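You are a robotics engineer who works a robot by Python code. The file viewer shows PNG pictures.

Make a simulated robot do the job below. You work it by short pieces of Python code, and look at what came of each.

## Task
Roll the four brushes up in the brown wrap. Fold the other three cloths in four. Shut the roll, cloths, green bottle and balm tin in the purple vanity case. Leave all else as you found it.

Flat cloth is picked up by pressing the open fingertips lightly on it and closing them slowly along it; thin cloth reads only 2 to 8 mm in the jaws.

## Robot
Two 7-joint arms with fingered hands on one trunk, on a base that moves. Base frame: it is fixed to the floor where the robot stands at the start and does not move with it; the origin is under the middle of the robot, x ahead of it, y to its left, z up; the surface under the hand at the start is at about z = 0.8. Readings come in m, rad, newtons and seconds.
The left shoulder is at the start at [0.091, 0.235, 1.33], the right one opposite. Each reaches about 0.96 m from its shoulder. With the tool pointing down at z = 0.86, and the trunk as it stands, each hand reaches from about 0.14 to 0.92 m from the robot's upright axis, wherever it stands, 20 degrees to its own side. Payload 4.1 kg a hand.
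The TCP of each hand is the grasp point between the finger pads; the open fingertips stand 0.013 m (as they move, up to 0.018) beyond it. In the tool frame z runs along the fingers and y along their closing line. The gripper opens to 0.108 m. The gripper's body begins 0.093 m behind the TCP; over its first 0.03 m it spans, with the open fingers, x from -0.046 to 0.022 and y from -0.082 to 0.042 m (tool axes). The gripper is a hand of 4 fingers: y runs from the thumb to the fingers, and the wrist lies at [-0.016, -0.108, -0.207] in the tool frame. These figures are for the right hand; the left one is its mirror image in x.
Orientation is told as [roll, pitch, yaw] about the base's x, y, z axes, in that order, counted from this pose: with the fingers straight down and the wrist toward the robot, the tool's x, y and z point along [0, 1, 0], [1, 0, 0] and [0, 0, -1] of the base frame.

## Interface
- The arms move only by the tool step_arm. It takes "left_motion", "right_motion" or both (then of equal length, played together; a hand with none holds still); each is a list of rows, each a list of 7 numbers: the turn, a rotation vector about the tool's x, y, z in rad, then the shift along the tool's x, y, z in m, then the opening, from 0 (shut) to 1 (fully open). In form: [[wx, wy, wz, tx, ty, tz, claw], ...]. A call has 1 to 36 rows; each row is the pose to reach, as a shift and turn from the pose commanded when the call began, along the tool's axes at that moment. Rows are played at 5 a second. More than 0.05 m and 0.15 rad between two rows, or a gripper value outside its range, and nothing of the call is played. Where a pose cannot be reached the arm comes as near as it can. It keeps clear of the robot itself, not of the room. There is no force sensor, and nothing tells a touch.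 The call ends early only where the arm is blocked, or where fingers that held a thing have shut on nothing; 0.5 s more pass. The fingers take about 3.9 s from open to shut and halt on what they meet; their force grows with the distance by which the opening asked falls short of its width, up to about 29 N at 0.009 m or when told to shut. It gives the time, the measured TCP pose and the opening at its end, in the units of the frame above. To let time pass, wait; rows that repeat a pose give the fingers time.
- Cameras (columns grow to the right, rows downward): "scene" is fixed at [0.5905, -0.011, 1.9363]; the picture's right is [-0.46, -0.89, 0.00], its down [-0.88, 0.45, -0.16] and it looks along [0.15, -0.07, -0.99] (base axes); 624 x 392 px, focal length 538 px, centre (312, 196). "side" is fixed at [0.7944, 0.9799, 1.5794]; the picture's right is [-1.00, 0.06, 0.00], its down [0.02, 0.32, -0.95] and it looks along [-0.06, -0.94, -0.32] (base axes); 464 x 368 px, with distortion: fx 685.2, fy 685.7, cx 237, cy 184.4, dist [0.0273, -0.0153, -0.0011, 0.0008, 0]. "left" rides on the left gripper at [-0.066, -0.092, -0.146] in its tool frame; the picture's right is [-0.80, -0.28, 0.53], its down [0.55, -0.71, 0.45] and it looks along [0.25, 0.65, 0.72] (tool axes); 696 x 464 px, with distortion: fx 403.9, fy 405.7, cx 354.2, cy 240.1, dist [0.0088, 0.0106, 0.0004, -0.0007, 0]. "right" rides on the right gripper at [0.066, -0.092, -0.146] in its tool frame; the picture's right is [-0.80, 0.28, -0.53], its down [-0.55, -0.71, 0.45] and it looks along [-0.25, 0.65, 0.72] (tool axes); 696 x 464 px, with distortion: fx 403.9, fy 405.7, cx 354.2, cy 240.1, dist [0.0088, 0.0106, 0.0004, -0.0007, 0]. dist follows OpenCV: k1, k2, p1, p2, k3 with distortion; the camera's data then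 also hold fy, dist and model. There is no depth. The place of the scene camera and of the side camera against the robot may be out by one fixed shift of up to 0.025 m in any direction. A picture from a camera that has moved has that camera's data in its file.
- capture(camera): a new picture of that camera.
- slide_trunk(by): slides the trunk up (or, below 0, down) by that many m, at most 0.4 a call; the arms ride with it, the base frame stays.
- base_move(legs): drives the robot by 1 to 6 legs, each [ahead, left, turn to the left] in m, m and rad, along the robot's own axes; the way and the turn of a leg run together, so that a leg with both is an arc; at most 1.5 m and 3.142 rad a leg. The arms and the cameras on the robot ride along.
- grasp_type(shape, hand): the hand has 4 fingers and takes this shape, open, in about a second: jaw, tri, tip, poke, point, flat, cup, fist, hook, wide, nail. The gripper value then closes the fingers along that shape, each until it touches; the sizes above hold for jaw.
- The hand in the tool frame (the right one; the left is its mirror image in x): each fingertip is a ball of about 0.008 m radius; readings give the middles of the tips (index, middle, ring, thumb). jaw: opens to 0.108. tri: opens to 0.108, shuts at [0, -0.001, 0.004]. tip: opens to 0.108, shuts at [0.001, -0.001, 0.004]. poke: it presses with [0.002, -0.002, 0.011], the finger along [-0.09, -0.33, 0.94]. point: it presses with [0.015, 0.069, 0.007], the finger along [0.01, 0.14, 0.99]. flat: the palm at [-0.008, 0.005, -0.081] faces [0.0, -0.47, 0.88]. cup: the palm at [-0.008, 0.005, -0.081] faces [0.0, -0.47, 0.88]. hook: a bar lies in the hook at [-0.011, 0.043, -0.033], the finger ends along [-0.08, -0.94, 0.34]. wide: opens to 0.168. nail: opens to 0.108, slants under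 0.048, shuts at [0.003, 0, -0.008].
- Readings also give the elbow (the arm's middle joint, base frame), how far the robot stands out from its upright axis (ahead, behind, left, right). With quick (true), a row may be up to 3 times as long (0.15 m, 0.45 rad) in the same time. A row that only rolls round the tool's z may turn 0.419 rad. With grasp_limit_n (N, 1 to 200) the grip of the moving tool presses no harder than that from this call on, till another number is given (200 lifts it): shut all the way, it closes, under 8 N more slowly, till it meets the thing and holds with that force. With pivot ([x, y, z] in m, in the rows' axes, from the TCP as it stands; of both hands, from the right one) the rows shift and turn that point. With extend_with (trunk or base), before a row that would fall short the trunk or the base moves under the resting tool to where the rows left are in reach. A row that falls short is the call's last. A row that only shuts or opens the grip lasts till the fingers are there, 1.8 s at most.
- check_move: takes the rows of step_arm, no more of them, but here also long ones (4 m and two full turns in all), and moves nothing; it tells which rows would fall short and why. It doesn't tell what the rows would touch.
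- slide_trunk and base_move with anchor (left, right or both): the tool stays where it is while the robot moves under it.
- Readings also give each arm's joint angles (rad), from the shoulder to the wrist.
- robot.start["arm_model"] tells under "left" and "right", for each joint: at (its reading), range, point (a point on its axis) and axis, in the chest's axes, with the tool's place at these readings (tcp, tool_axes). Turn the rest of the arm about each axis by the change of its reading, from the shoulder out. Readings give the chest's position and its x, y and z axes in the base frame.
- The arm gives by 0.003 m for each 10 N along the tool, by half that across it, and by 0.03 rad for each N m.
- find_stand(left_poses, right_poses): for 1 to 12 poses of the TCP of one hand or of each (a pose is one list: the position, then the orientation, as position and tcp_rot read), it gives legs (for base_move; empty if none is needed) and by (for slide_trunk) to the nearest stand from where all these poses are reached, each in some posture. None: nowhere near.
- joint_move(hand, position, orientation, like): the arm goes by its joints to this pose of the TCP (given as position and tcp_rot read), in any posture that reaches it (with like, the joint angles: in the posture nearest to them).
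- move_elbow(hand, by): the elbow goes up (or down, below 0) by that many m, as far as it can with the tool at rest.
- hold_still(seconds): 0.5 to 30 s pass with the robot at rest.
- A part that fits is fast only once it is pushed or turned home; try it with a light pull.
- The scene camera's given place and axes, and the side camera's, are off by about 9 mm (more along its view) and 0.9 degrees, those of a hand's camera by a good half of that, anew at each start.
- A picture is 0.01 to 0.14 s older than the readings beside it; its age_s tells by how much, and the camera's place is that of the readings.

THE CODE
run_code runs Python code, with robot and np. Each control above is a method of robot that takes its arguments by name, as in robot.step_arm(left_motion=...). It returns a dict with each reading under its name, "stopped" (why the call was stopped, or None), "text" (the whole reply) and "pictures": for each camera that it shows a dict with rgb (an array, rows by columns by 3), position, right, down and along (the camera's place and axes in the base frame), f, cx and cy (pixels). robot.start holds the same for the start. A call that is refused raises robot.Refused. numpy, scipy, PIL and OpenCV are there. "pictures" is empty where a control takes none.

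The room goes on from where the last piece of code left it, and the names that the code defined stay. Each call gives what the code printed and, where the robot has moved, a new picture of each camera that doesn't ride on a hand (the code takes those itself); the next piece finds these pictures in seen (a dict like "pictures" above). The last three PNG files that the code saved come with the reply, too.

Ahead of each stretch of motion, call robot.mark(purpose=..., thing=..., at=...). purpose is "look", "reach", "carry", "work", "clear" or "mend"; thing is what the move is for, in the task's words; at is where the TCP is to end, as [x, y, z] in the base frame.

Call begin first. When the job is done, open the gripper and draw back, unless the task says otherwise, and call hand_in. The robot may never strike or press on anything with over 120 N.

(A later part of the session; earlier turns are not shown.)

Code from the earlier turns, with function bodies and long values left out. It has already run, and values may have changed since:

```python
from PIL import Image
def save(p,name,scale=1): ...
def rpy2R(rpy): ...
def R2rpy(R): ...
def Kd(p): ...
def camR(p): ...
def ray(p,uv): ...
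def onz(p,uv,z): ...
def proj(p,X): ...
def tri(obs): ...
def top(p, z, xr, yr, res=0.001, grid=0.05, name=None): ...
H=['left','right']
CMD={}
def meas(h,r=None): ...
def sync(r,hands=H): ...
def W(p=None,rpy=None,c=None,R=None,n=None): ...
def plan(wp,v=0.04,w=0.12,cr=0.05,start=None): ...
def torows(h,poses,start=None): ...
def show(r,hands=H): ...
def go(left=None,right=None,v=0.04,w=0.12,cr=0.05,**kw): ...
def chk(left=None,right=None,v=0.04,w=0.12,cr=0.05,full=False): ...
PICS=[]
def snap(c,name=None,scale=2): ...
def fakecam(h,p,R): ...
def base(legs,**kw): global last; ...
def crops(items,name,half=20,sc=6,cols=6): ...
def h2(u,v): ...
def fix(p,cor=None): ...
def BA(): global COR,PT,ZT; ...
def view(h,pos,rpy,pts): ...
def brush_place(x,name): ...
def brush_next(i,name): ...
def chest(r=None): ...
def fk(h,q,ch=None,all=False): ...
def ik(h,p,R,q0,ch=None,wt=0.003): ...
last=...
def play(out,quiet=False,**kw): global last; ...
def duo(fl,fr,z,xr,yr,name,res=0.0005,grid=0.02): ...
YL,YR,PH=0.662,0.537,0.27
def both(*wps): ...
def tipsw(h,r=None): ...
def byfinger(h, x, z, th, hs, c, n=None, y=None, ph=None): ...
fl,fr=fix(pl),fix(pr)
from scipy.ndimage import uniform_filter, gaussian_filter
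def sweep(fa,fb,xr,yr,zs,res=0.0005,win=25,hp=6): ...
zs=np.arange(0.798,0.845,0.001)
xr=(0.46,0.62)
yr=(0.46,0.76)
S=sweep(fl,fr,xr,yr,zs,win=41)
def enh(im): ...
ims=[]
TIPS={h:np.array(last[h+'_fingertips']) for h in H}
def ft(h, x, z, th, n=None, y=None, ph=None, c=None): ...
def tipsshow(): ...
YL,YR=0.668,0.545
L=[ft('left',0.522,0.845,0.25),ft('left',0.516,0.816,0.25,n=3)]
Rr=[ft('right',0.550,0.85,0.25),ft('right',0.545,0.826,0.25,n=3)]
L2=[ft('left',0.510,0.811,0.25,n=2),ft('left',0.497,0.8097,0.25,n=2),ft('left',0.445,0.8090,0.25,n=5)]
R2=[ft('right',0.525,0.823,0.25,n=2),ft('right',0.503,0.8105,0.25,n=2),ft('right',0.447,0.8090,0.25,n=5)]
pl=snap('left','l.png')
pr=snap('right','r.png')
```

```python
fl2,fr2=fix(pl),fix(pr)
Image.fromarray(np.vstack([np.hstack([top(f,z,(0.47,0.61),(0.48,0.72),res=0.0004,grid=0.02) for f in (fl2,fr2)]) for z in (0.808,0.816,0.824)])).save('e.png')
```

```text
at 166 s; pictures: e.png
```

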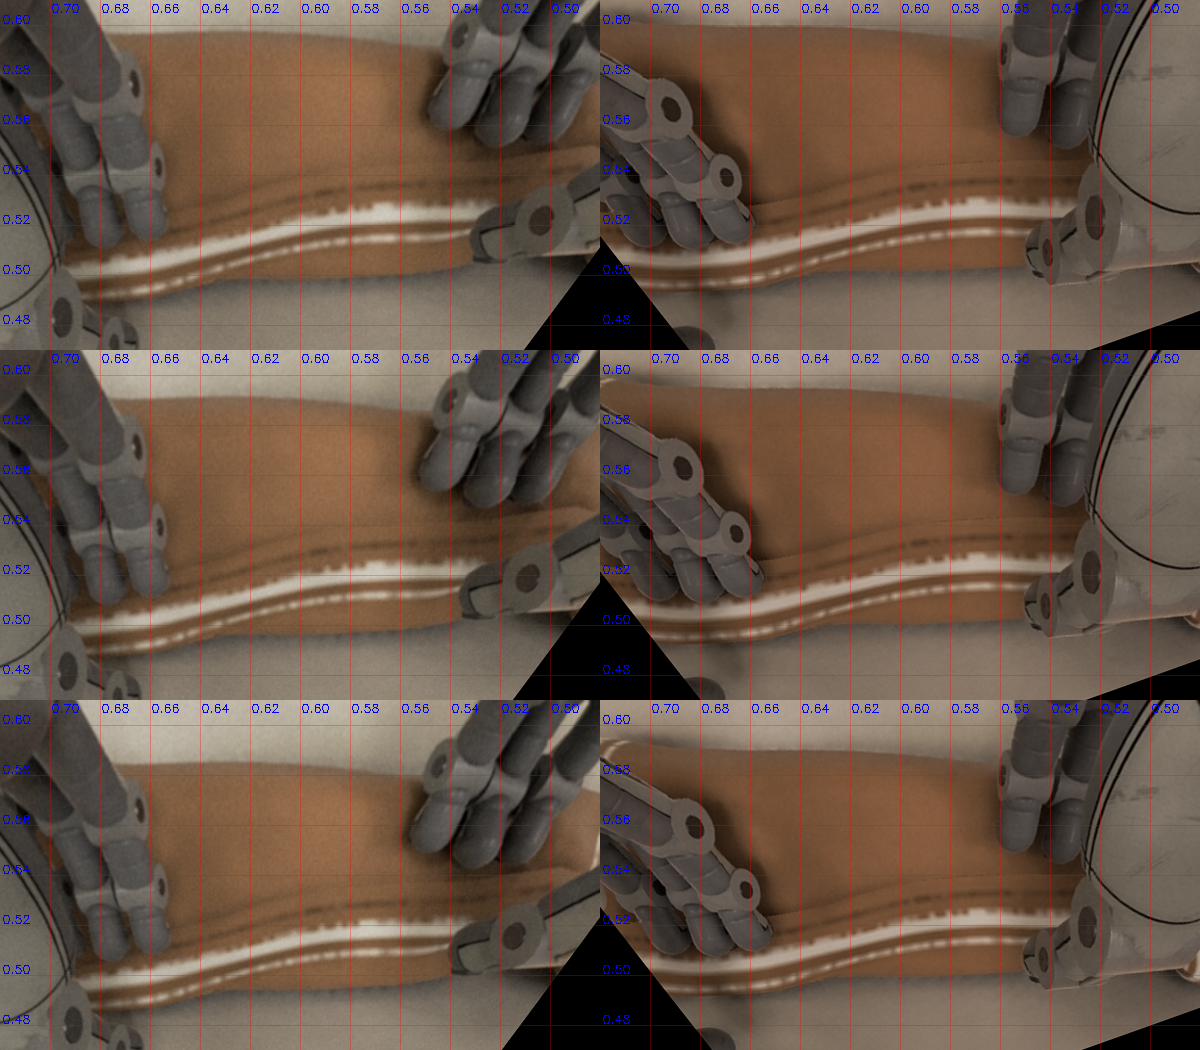

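```python
robot.mark(purpose='work',thing='brown wrap',at=[0.425,0.545,0.82])
L=[ft('left',0.515,0.815,0.25,n=2),ft('left',0.513,0.812,0.25,n=2),ft('left',0.511,0.8095,0.25,n=2),ft('left',0.47,0.8093,0.25,n=4)]
Rr=[ft('right',0.534,0.831,0.25,n=2,y=0.548),ft('right',0.530,0.818,0.25,n=2,y=0.552),ft('right',0.528,0.8095,0.25,n=2,y=0.555),ft('right',0.485,0.8093,0.25,n=4,y=0.555)]
for q in L: q['p'][1]=0.675
go(left=L,right=Rr,quiet=True); tipsshow()
pl=snap('left','l.png'); pr=snap('right','r.png')
```

```text
left [[0.4726, 0.6659, 0.8151], [0.47, 0.6828, 0.8114], [0.4705, 0.7021, 0.8098], [0.4242, 0.6764, 0.8256]] dz 0.0005
right [[0.4861, 0.5647, 0.8159], [0.4913, 0.5463, 0.8094], [0.488, 0.5291, 0.811], [0.4402, 0.5528, 0.8259]] dz 0.0006
pic 86 left
pic 87 right
at 169 s; pictures: scene, side, l.png, r.png
```

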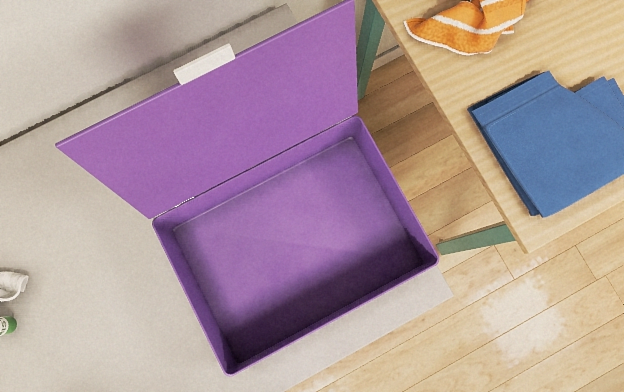

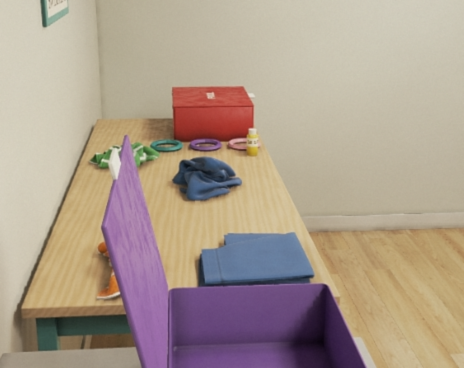

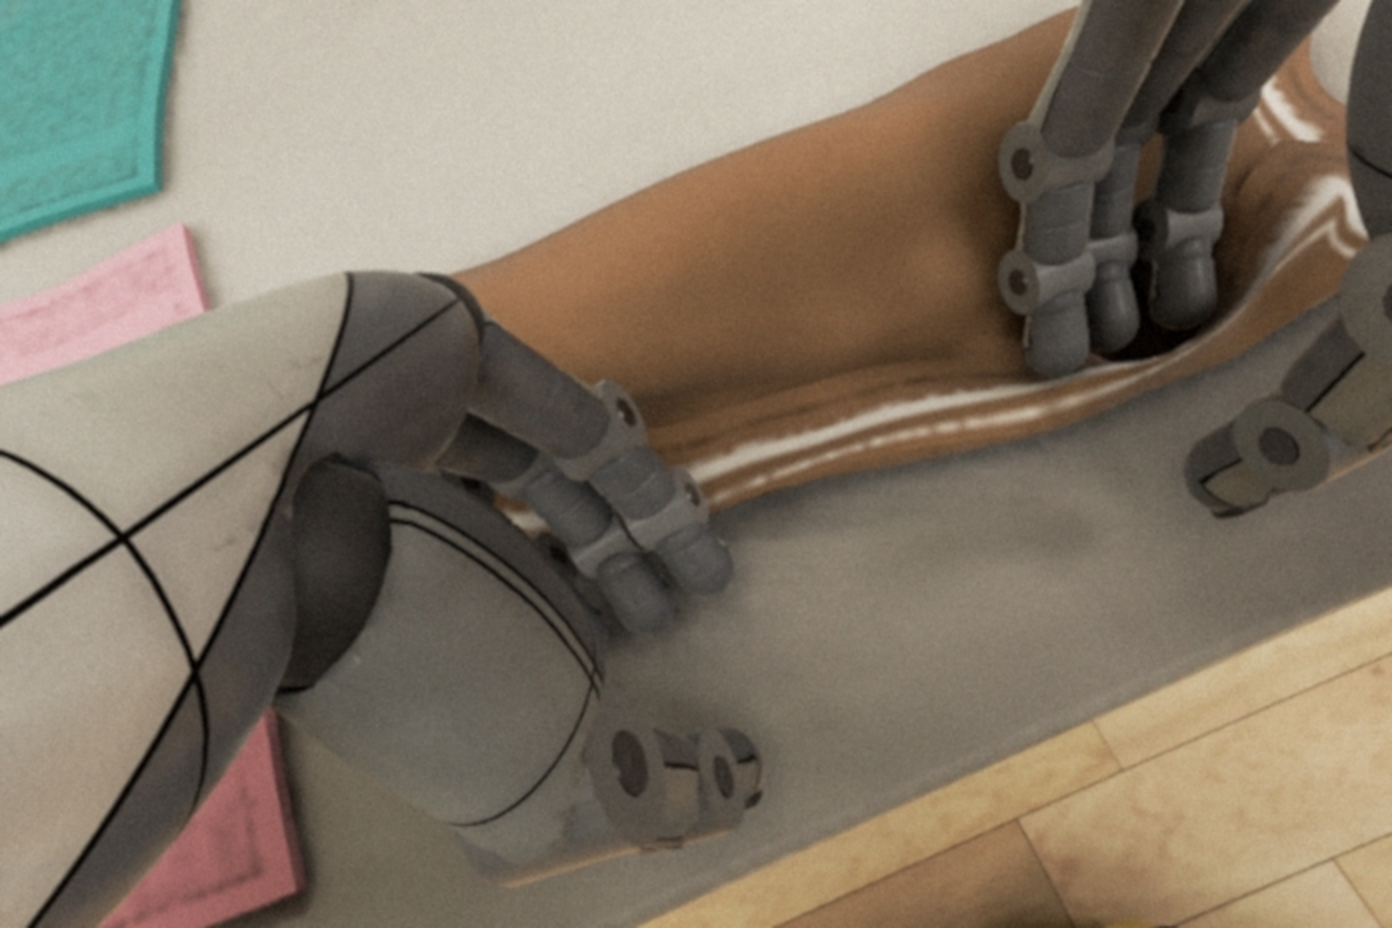

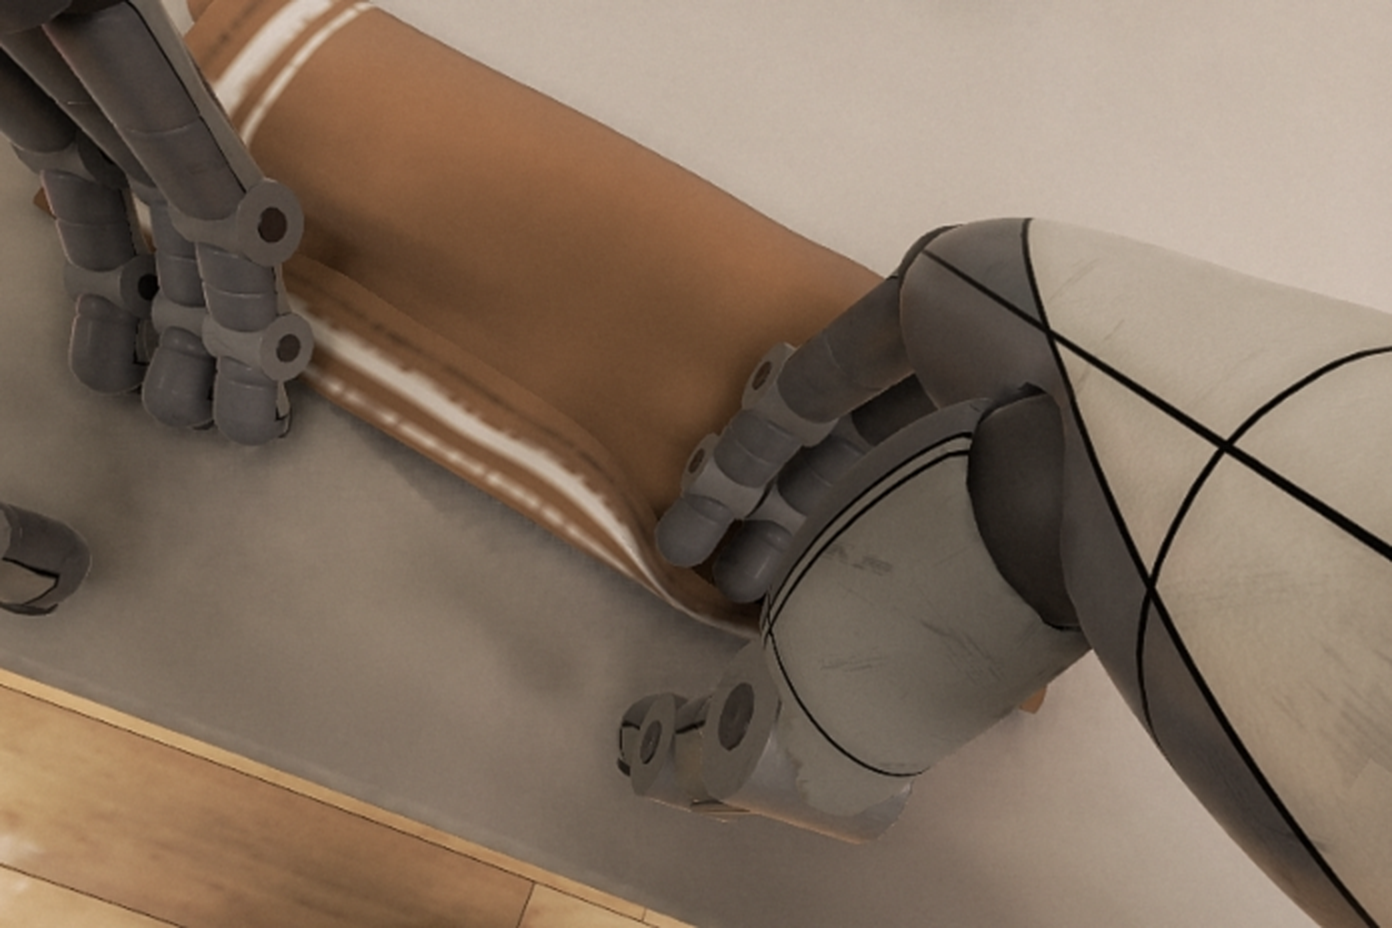

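```python
robot.mark(purpose='work',thing='brown wrap',at=[0.445,0.60,0.82])
L=[ft('left',0.47,0.83,0.25,n=2,y=0.70),ft('left',0.485,0.86,0.25,n=4,y=0.76)]
Rr=[ft('right',0.476,0.8102,0.25,n=2,y=0.562,ph=0.2),ft('right',0.468,0.8102,0.25,n=4,y=0.60,ph=0.1)]
go(left=L,right=Rr,quiet=True); tipsshow()
pl=snap('left','l.png'); pr=snap('right','r.png')
```

```text
left [[0.4868, 0.751, 0.8644], [0.4842, 0.7679, 0.8607], [0.4847, 0.7872, 0.8591], [0.4384, 0.7615, 0.8749]] dz -0.0009
right [[0.4697, 0.6106, 0.8118], [0.4689, 0.592, 0.8098], [0.4696, 0.5742, 0.8123], [0.4228, 0.598, 0.8237]] dz 0.0007
pic 88 left
pic 89 right
at 172 s; pictures: scene, side, l.png, r.png
```

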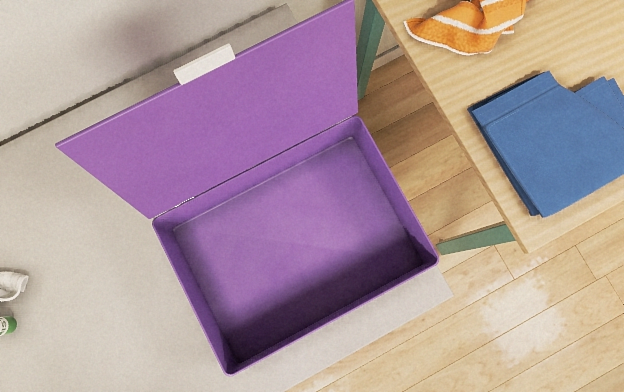

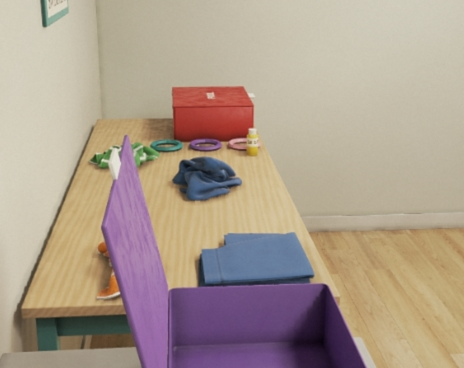

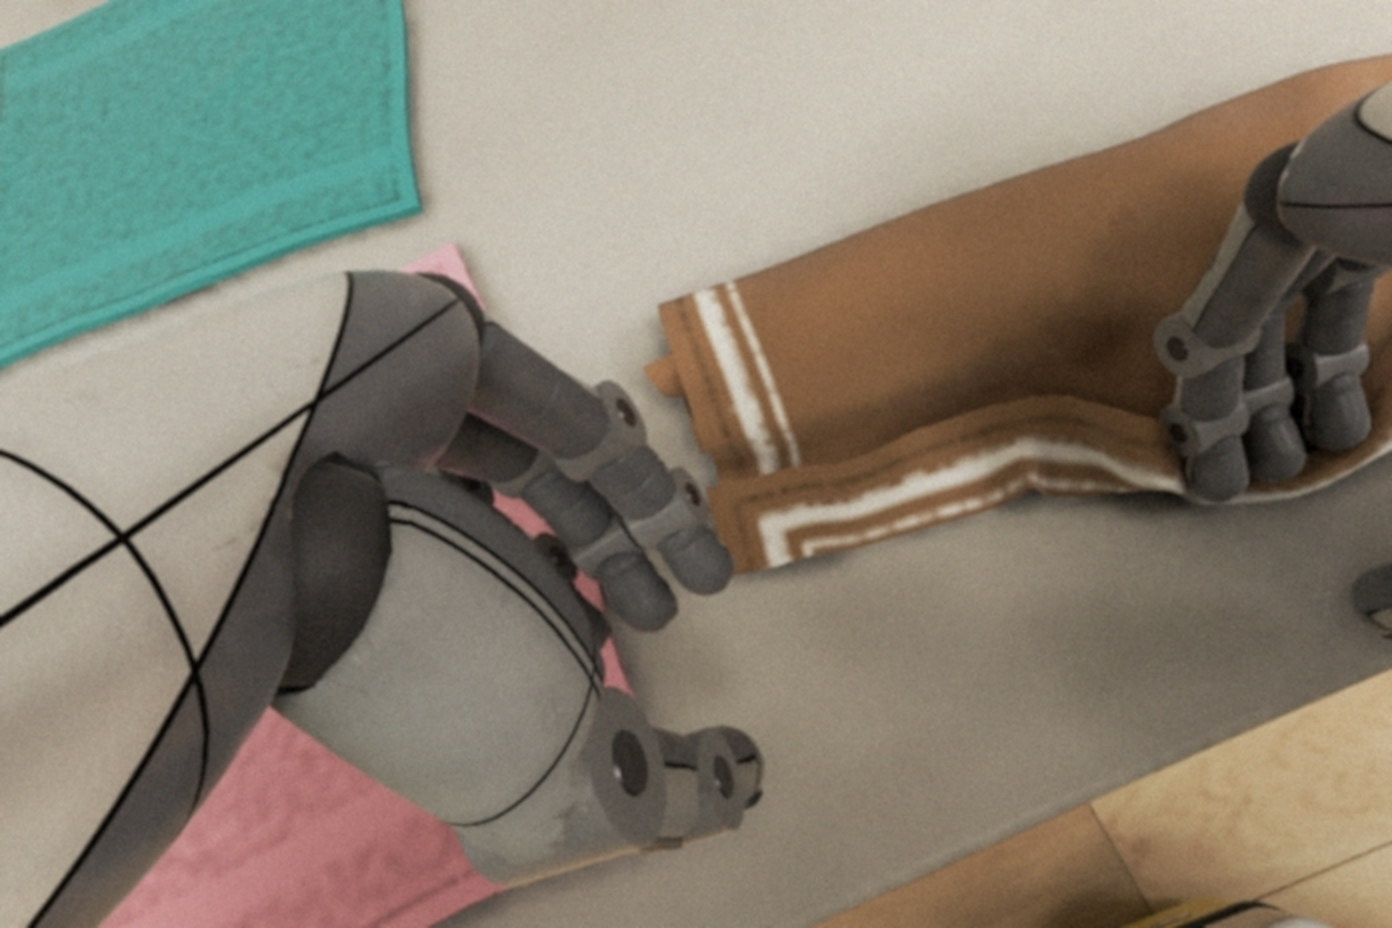

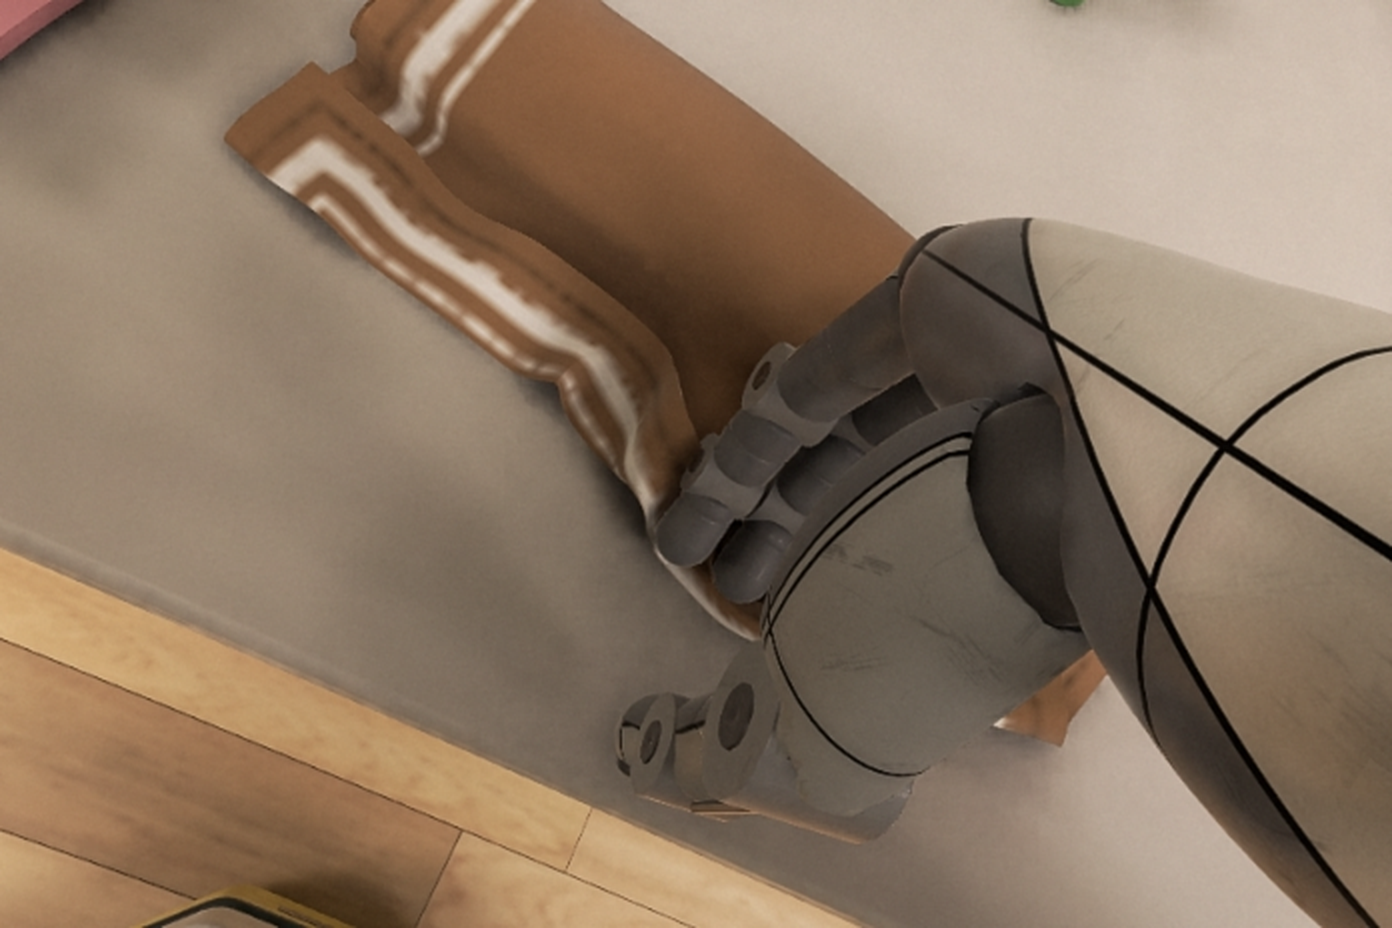

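```python
fl2,fr2=fix(pl),fix(pr)
duo(fl2,fr2,0.812,(0.42,0.64),(0.44,0.80),'e.png')
```

```text
at 172 s; pictures: e.png
```

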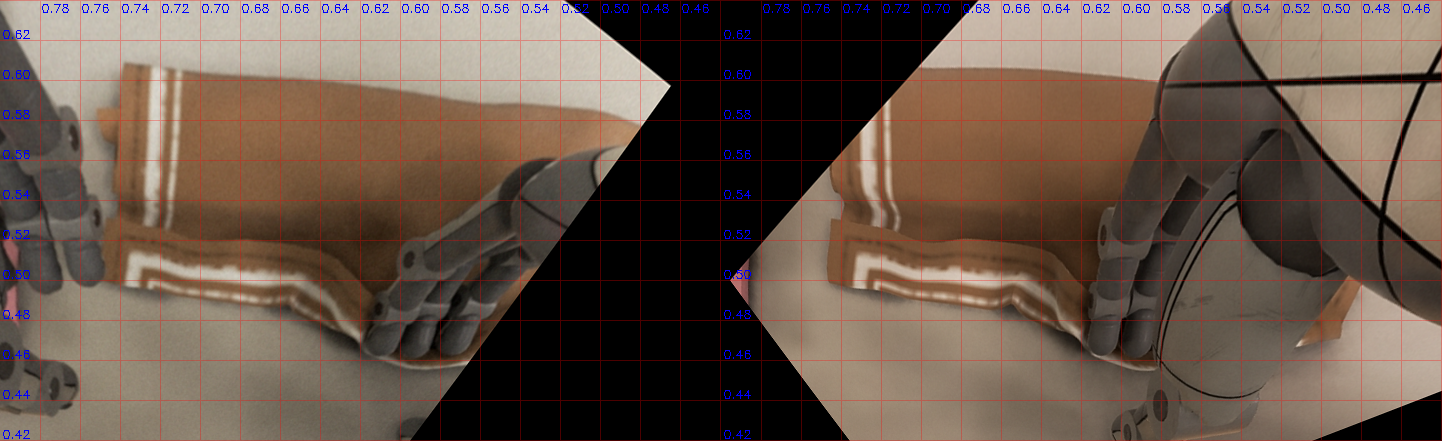

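```python
robot.mark(purpose='work',thing='brown wrap',at=[0.44,0.72,0.85])
L=[ft('left',0.49,0.87,0.25,n=3,y=0.81),ft('left',0.50,0.875,0.25,n=4,y=0.87),ft('left',0.505,0.88,0.25,n=2,y=0.88),ft('left',0.51,0.88,0.25,n=2,y=0.875)]
Rr=[ft('right',0.470,0.8110,0.25,n=3,y=0.65,ph=0.1),ft('right',0.474,0.8110,0.25,n=4,y=0.71,ph=0.1),ft('right',0.452,0.8125,0.25,n=2,y=0.722,ph=0.12),ft('right',0.445,0.84,0.25,n=2,y=0.715,ph=0.15)]
r=chk(left=L,right=Rr)
go(left=L,right=Rr,quiet=True); tipsshow()
pl=snap('left','l.png'); pr=snap('right','r.png')
```

```text
11 rows: every row is in reach
left fingertips at the last pose, as now bent (base frame): [[0.512, 0.866, 0.886], [0.51, 0.883, 0.882], [0.511, 0.901, 0.88], [0.464, 0.877, 0.896]]
right fingertips at the last pose, as now bent (base frame): [[0.447, 0.724, 0.842], [0.446, 0.707, 0.84], [0.447, 0.688, 0.841], [0.399, 0.713, 0.854]]
left [[0.5119, 0.866, 0.8846], [0.5093, 0.8829, 0.8809], [0.5098, 0.9022, 0.8793], [0.4635, 0.8765, 0.8951]] dz -0.0007
right [[0.4458, 0.7253, 0.8427], [0.4462, 0.7074, 0.8396], [0.4467, 0.6895, 0.8412], [0.4, 0.7132, 0.8537]] dz 0.0003
pic 90 left
pic 91 right
at 174 s; pictures: scene, side, l.png, r.png
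```

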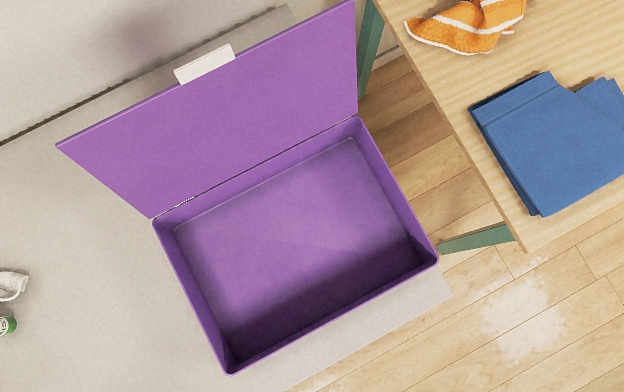

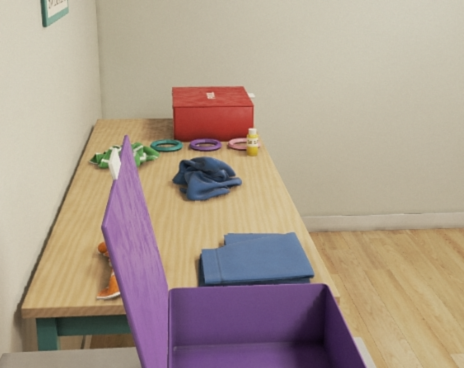

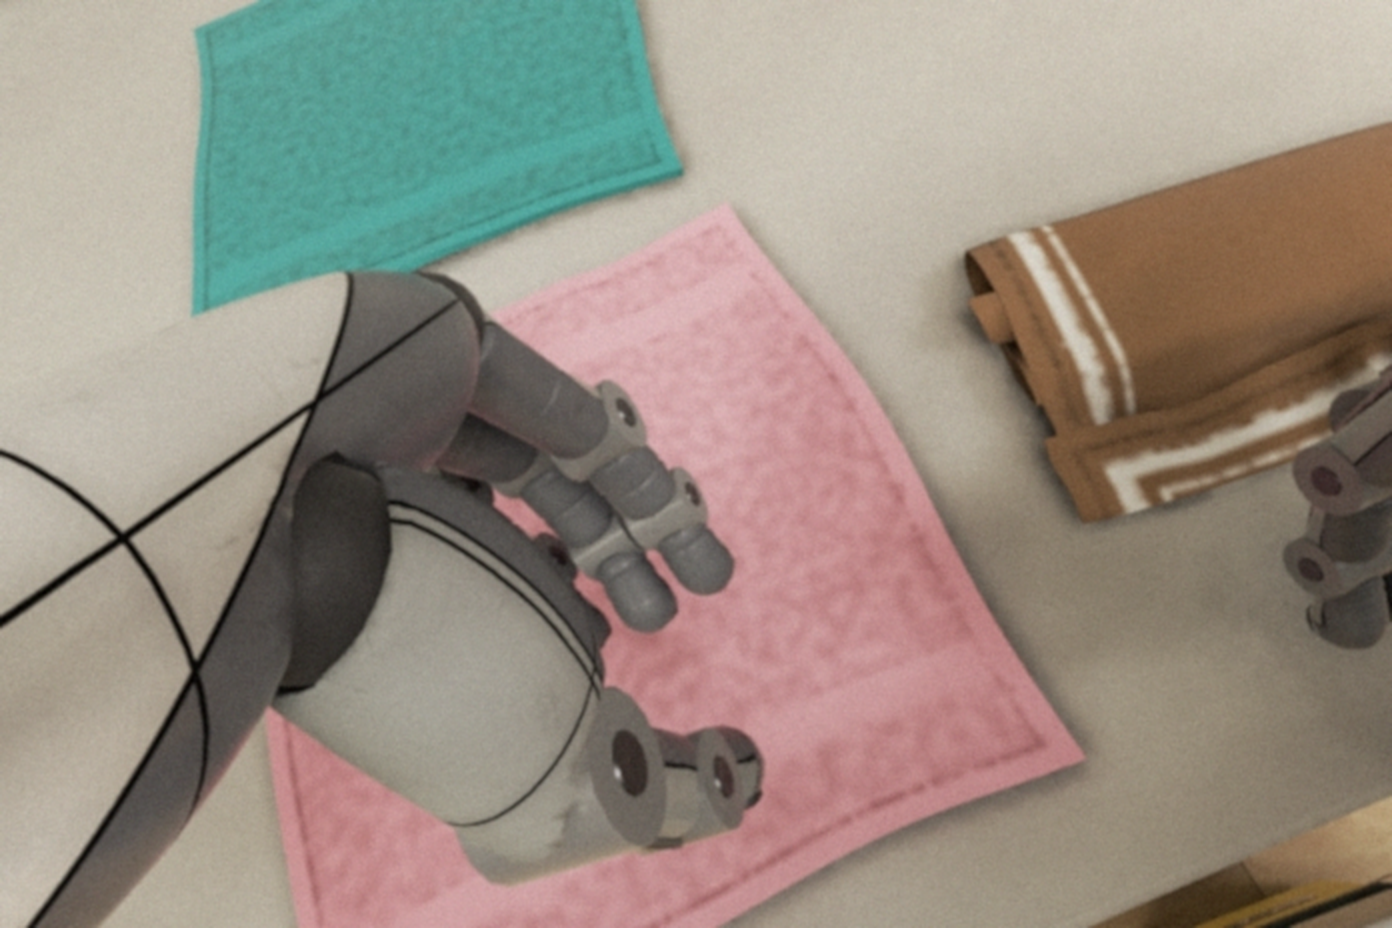

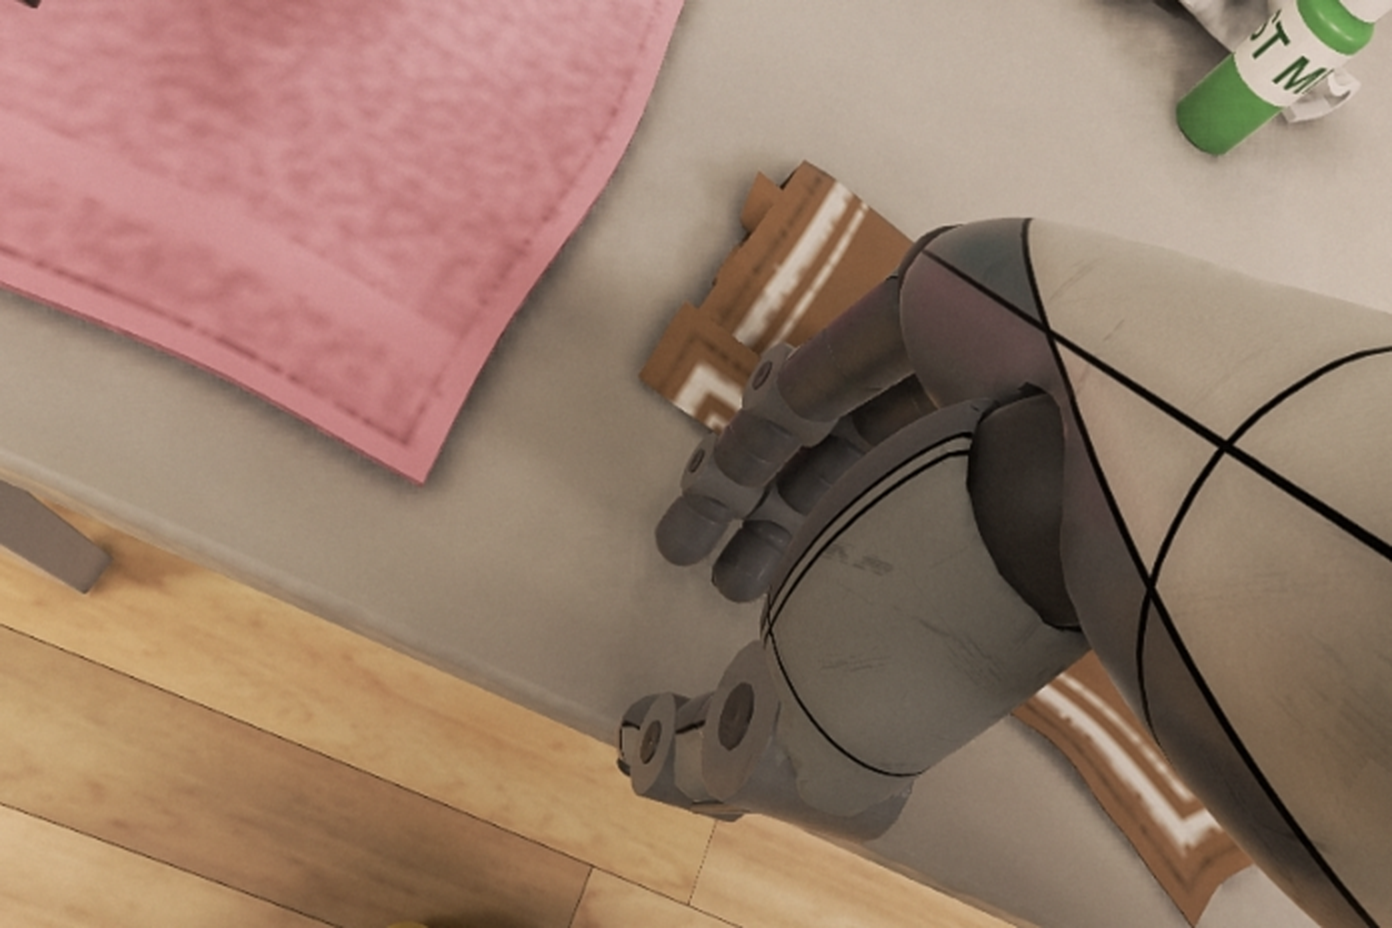

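```python
robot.mark(purpose='reach',thing='brown wrap',at=[0.50,0.53,0.88])
L=[ft('left',0.515,0.88,0.25,y=0.80,n=3),ft('left',0.515,0.87,0.2,y=0.67)]
Rr=[ft('right',0.48,0.87,0.25,y=0.635,ph=0.22,n=3),ft('right',0.52,0.875,0.2,y=0.52)]
go(left=L,right=Rr,quiet=True); tipsshow()
pl=snap('left','l.png'); pr=snap('right','r.png')
fl2,fr2=fix(pl),fix(pr)
duo(fl2,fr2,0.806,(0.42,0.64),(0.44,0.80),'e.png')
```

```text
left [[0.5175, 0.6605, 0.8748], [0.515, 0.6775, 0.871], [0.5156, 0.6967, 0.8694], [0.4686, 0.6708, 0.883]] dz -0.0006
right [[0.5215, 0.5296, 0.8819], [0.5215, 0.5122, 0.8767], [0.5216, 0.4942, 0.8763], [0.4749, 0.5177, 0.889]] dz 0.0003
pic 92 left
pic 93 right
at 177 s; pictures: scene, side, l.png, r.png, e.png
```

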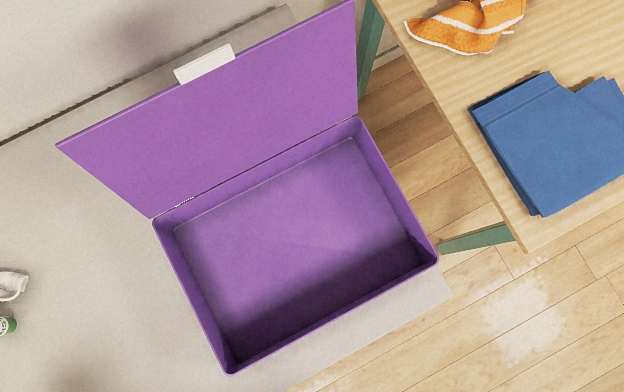

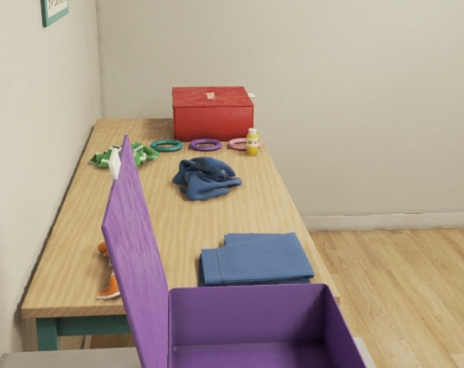

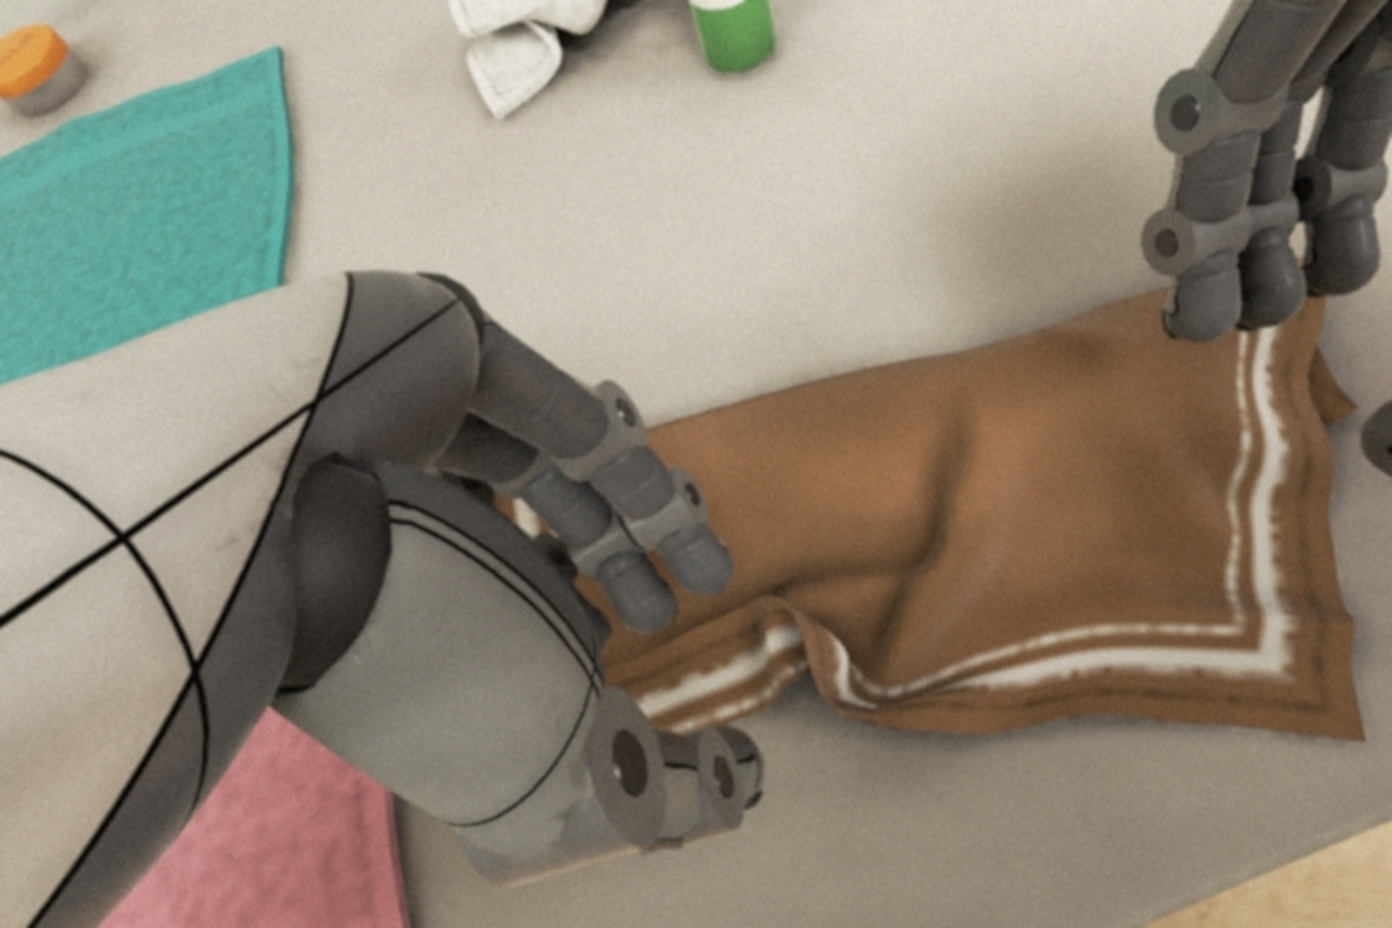

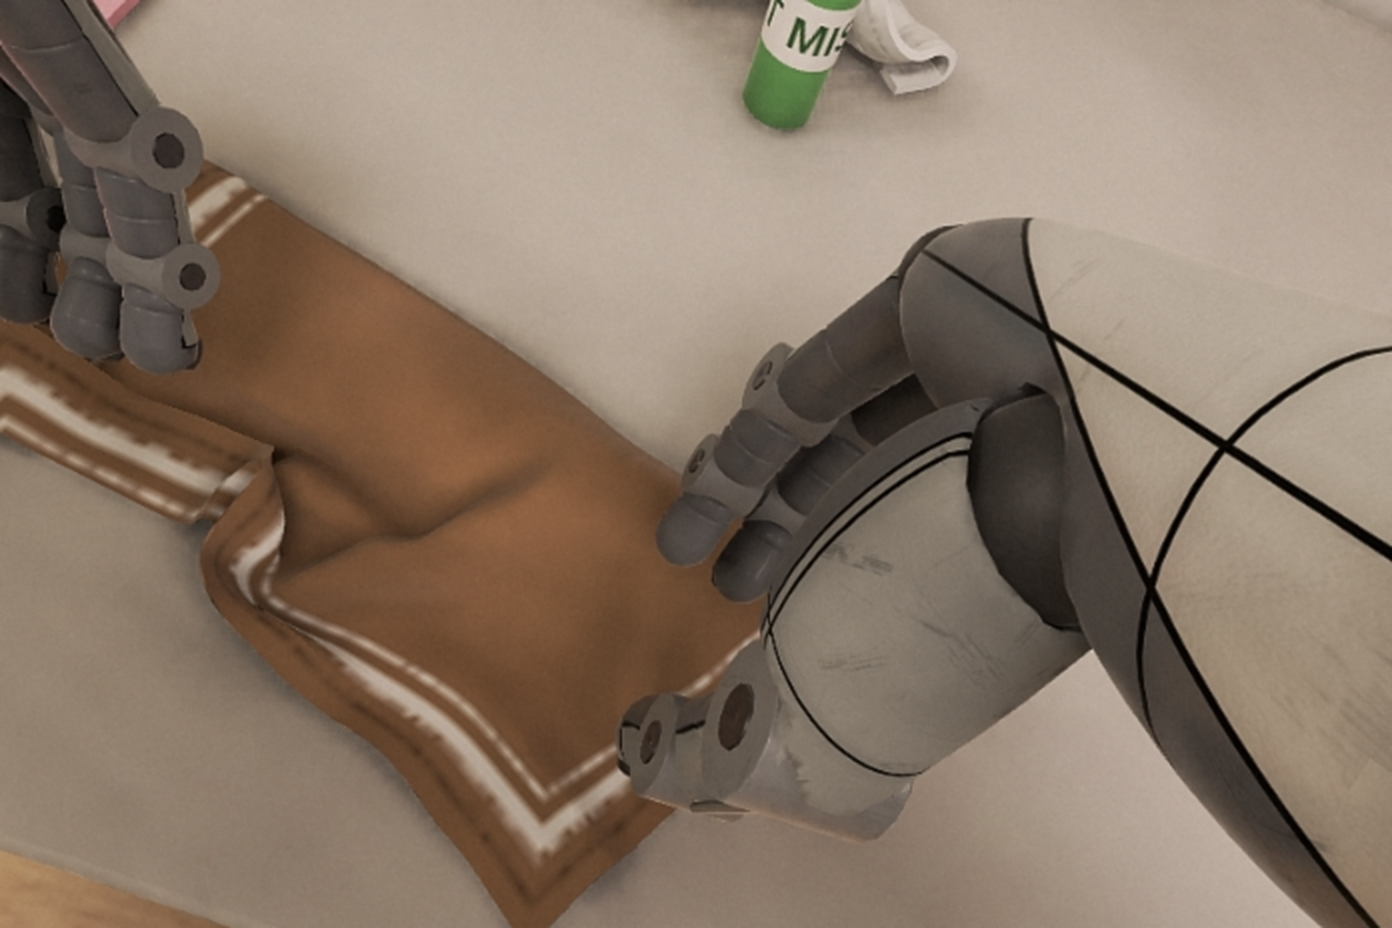

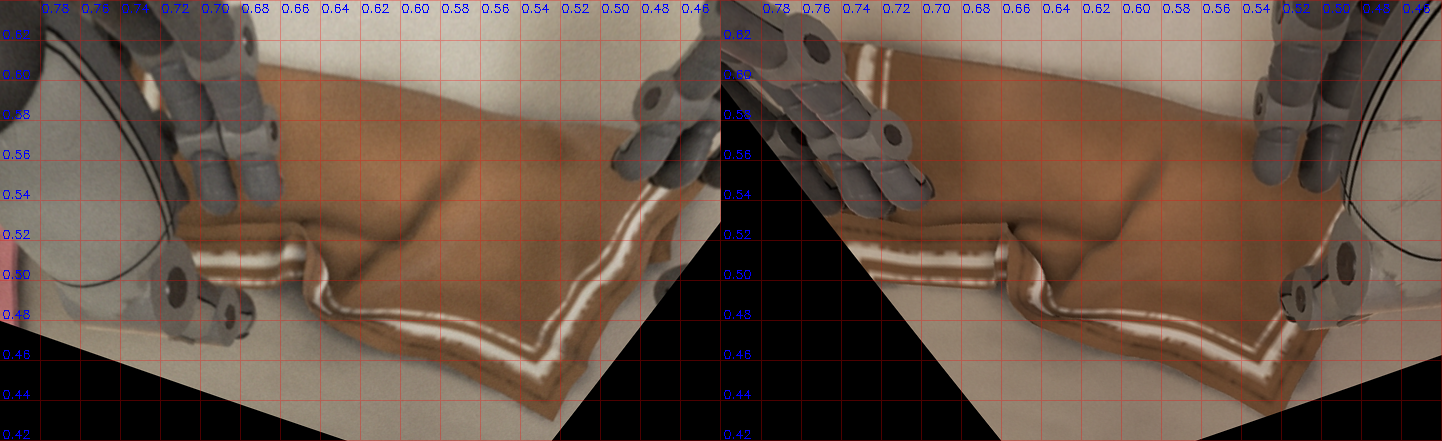

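```python
robot.mark(purpose='mend',thing='brown wrap',at=[0.43,0.505,0.82])
L=[ft('left',0.515,0.865,0.2,y=0.685,n=3),ft('left',0.515,0.86,0.2,y=0.685,n=2),ft('left',0.513,0.835,0.2,y=0.632,n=4),ft('left',0.512,0.8108,0.2,y=0.618,n=3)]
Rr=[ft('right',0.462,0.825,0.2,y=0.555,n=3),ft('right',0.458,0.8078,0.2,y=0.556,n=2),ft('right',0.452,0.8078,0.2,y=0.513,n=4),ft('right',0.451,0.8078,0.2,y=0.506,n=3)]
r=chk(left=L,right=Rr)
go(left=L,right=Rr,quiet=True); tipsshow()
pl=snap('left','l.png'); pr=snap('right','r.png')
```

```text
12 rows: every row is in reach
left fingertips at the last pose, as now bent (base frame): [[0.514, 0.609, 0.817], [0.512, 0.626, 0.812], [0.513, 0.644, 0.811], [0.465, 0.619, 0.825]]
right fingertips at the last pose, as now bent (base frame): [[0.453, 0.516, 0.814], [0.453, 0.498, 0.81], [0.452, 0.48, 0.809], [0.405, 0.505, 0.822]]
left [[0.514, 0.6083, 0.8163], [0.5115, 0.6253, 0.8124], [0.5122, 0.6445, 0.8109], [0.4651, 0.6187, 0.8244]] dz 0.0
right [[0.4528, 0.5153, 0.8149], [0.452, 0.4982, 0.8093], [0.4521, 0.4802, 0.8089], [0.4054, 0.5037, 0.8216]] dz 0.0001
pic 94 left
pic 95 right
at 179 s; pictures: scene, side, l.png, r.png
```

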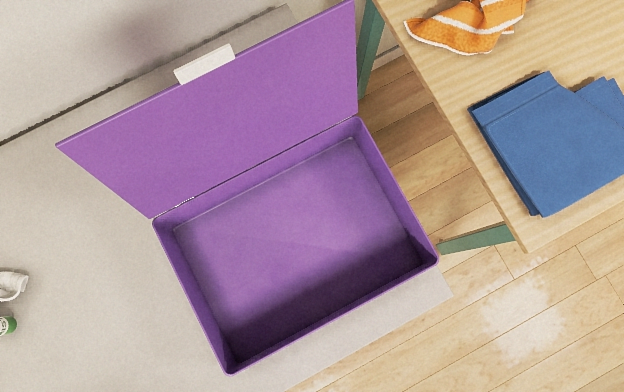

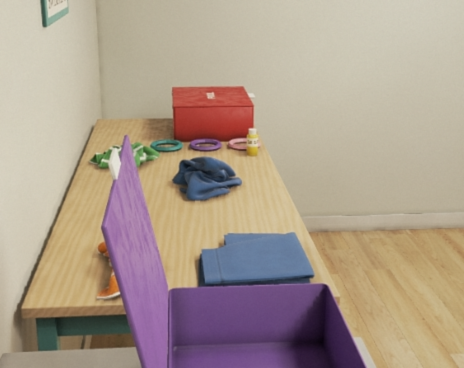

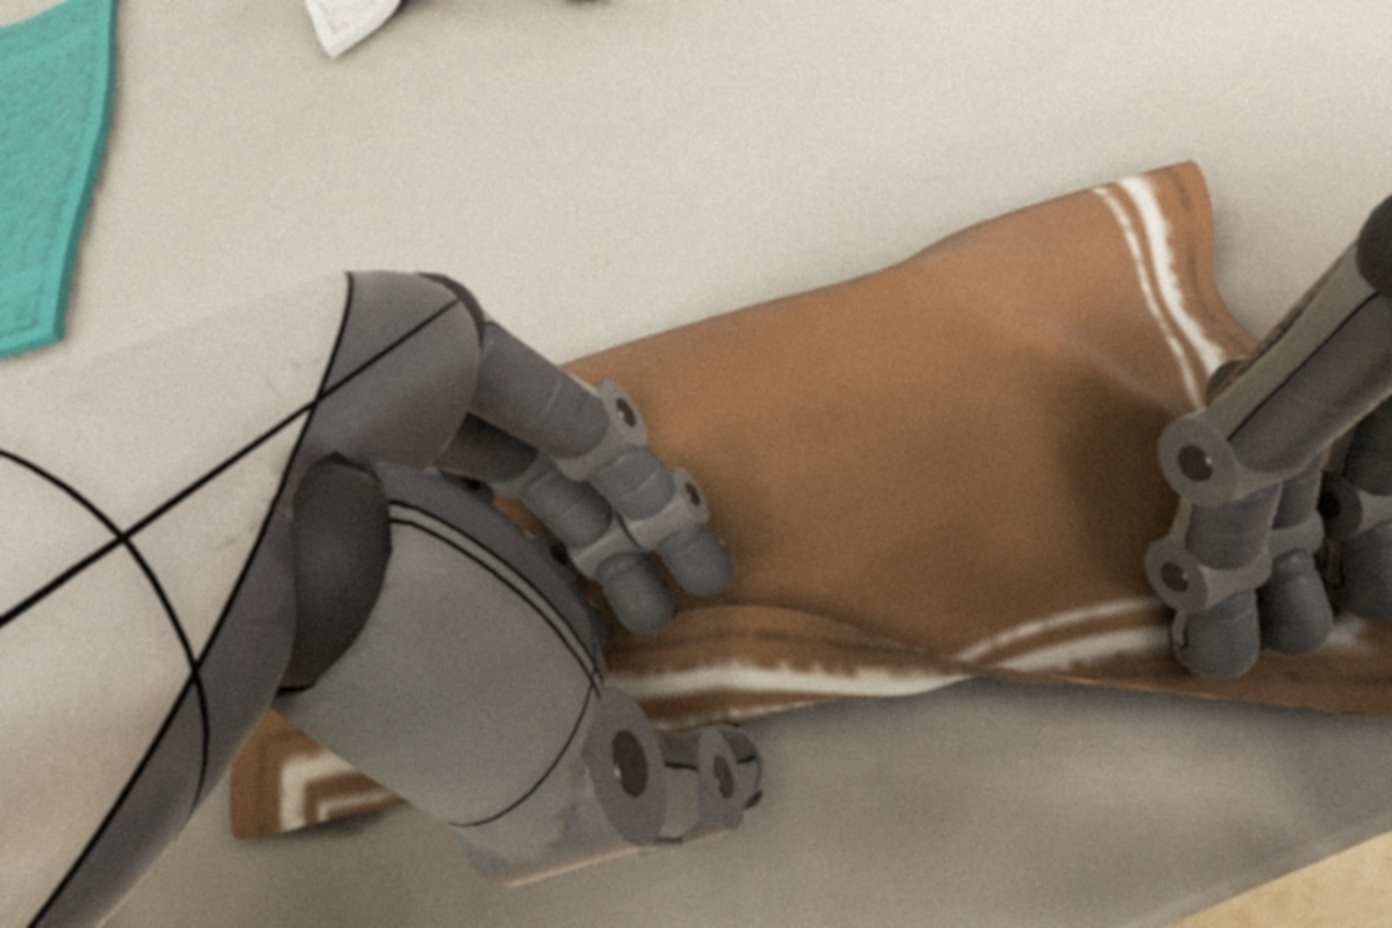

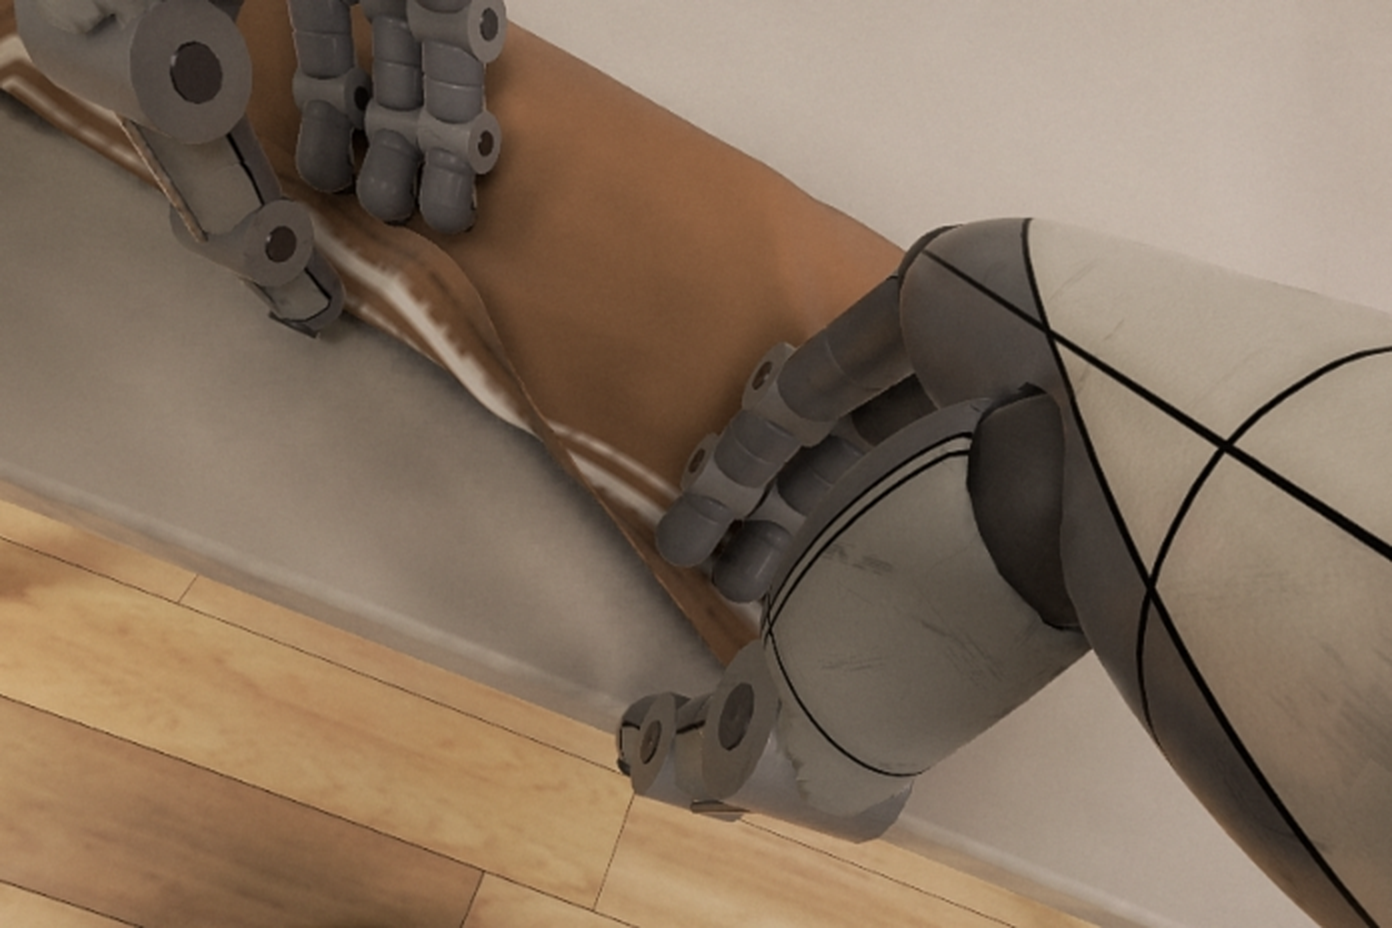

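```python
fl2,fr2=fix(pl),fix(pr)
Image.fromarray(np.vstack([np.hstack([top(f,z,(0.44,0.56),(0.52,0.76),res=0.00035,grid=0.02) for f in (fl2,fr2)]) for z in (0.804,0.812,0.82)])).save('e.png')
Image.fromarray(pr['rgb'][30:230,80:330]).resize((1250,1000),Image.BICUBIC).save('r.png')
```

```text
at 179 s; pictures: e.png, r.png
```

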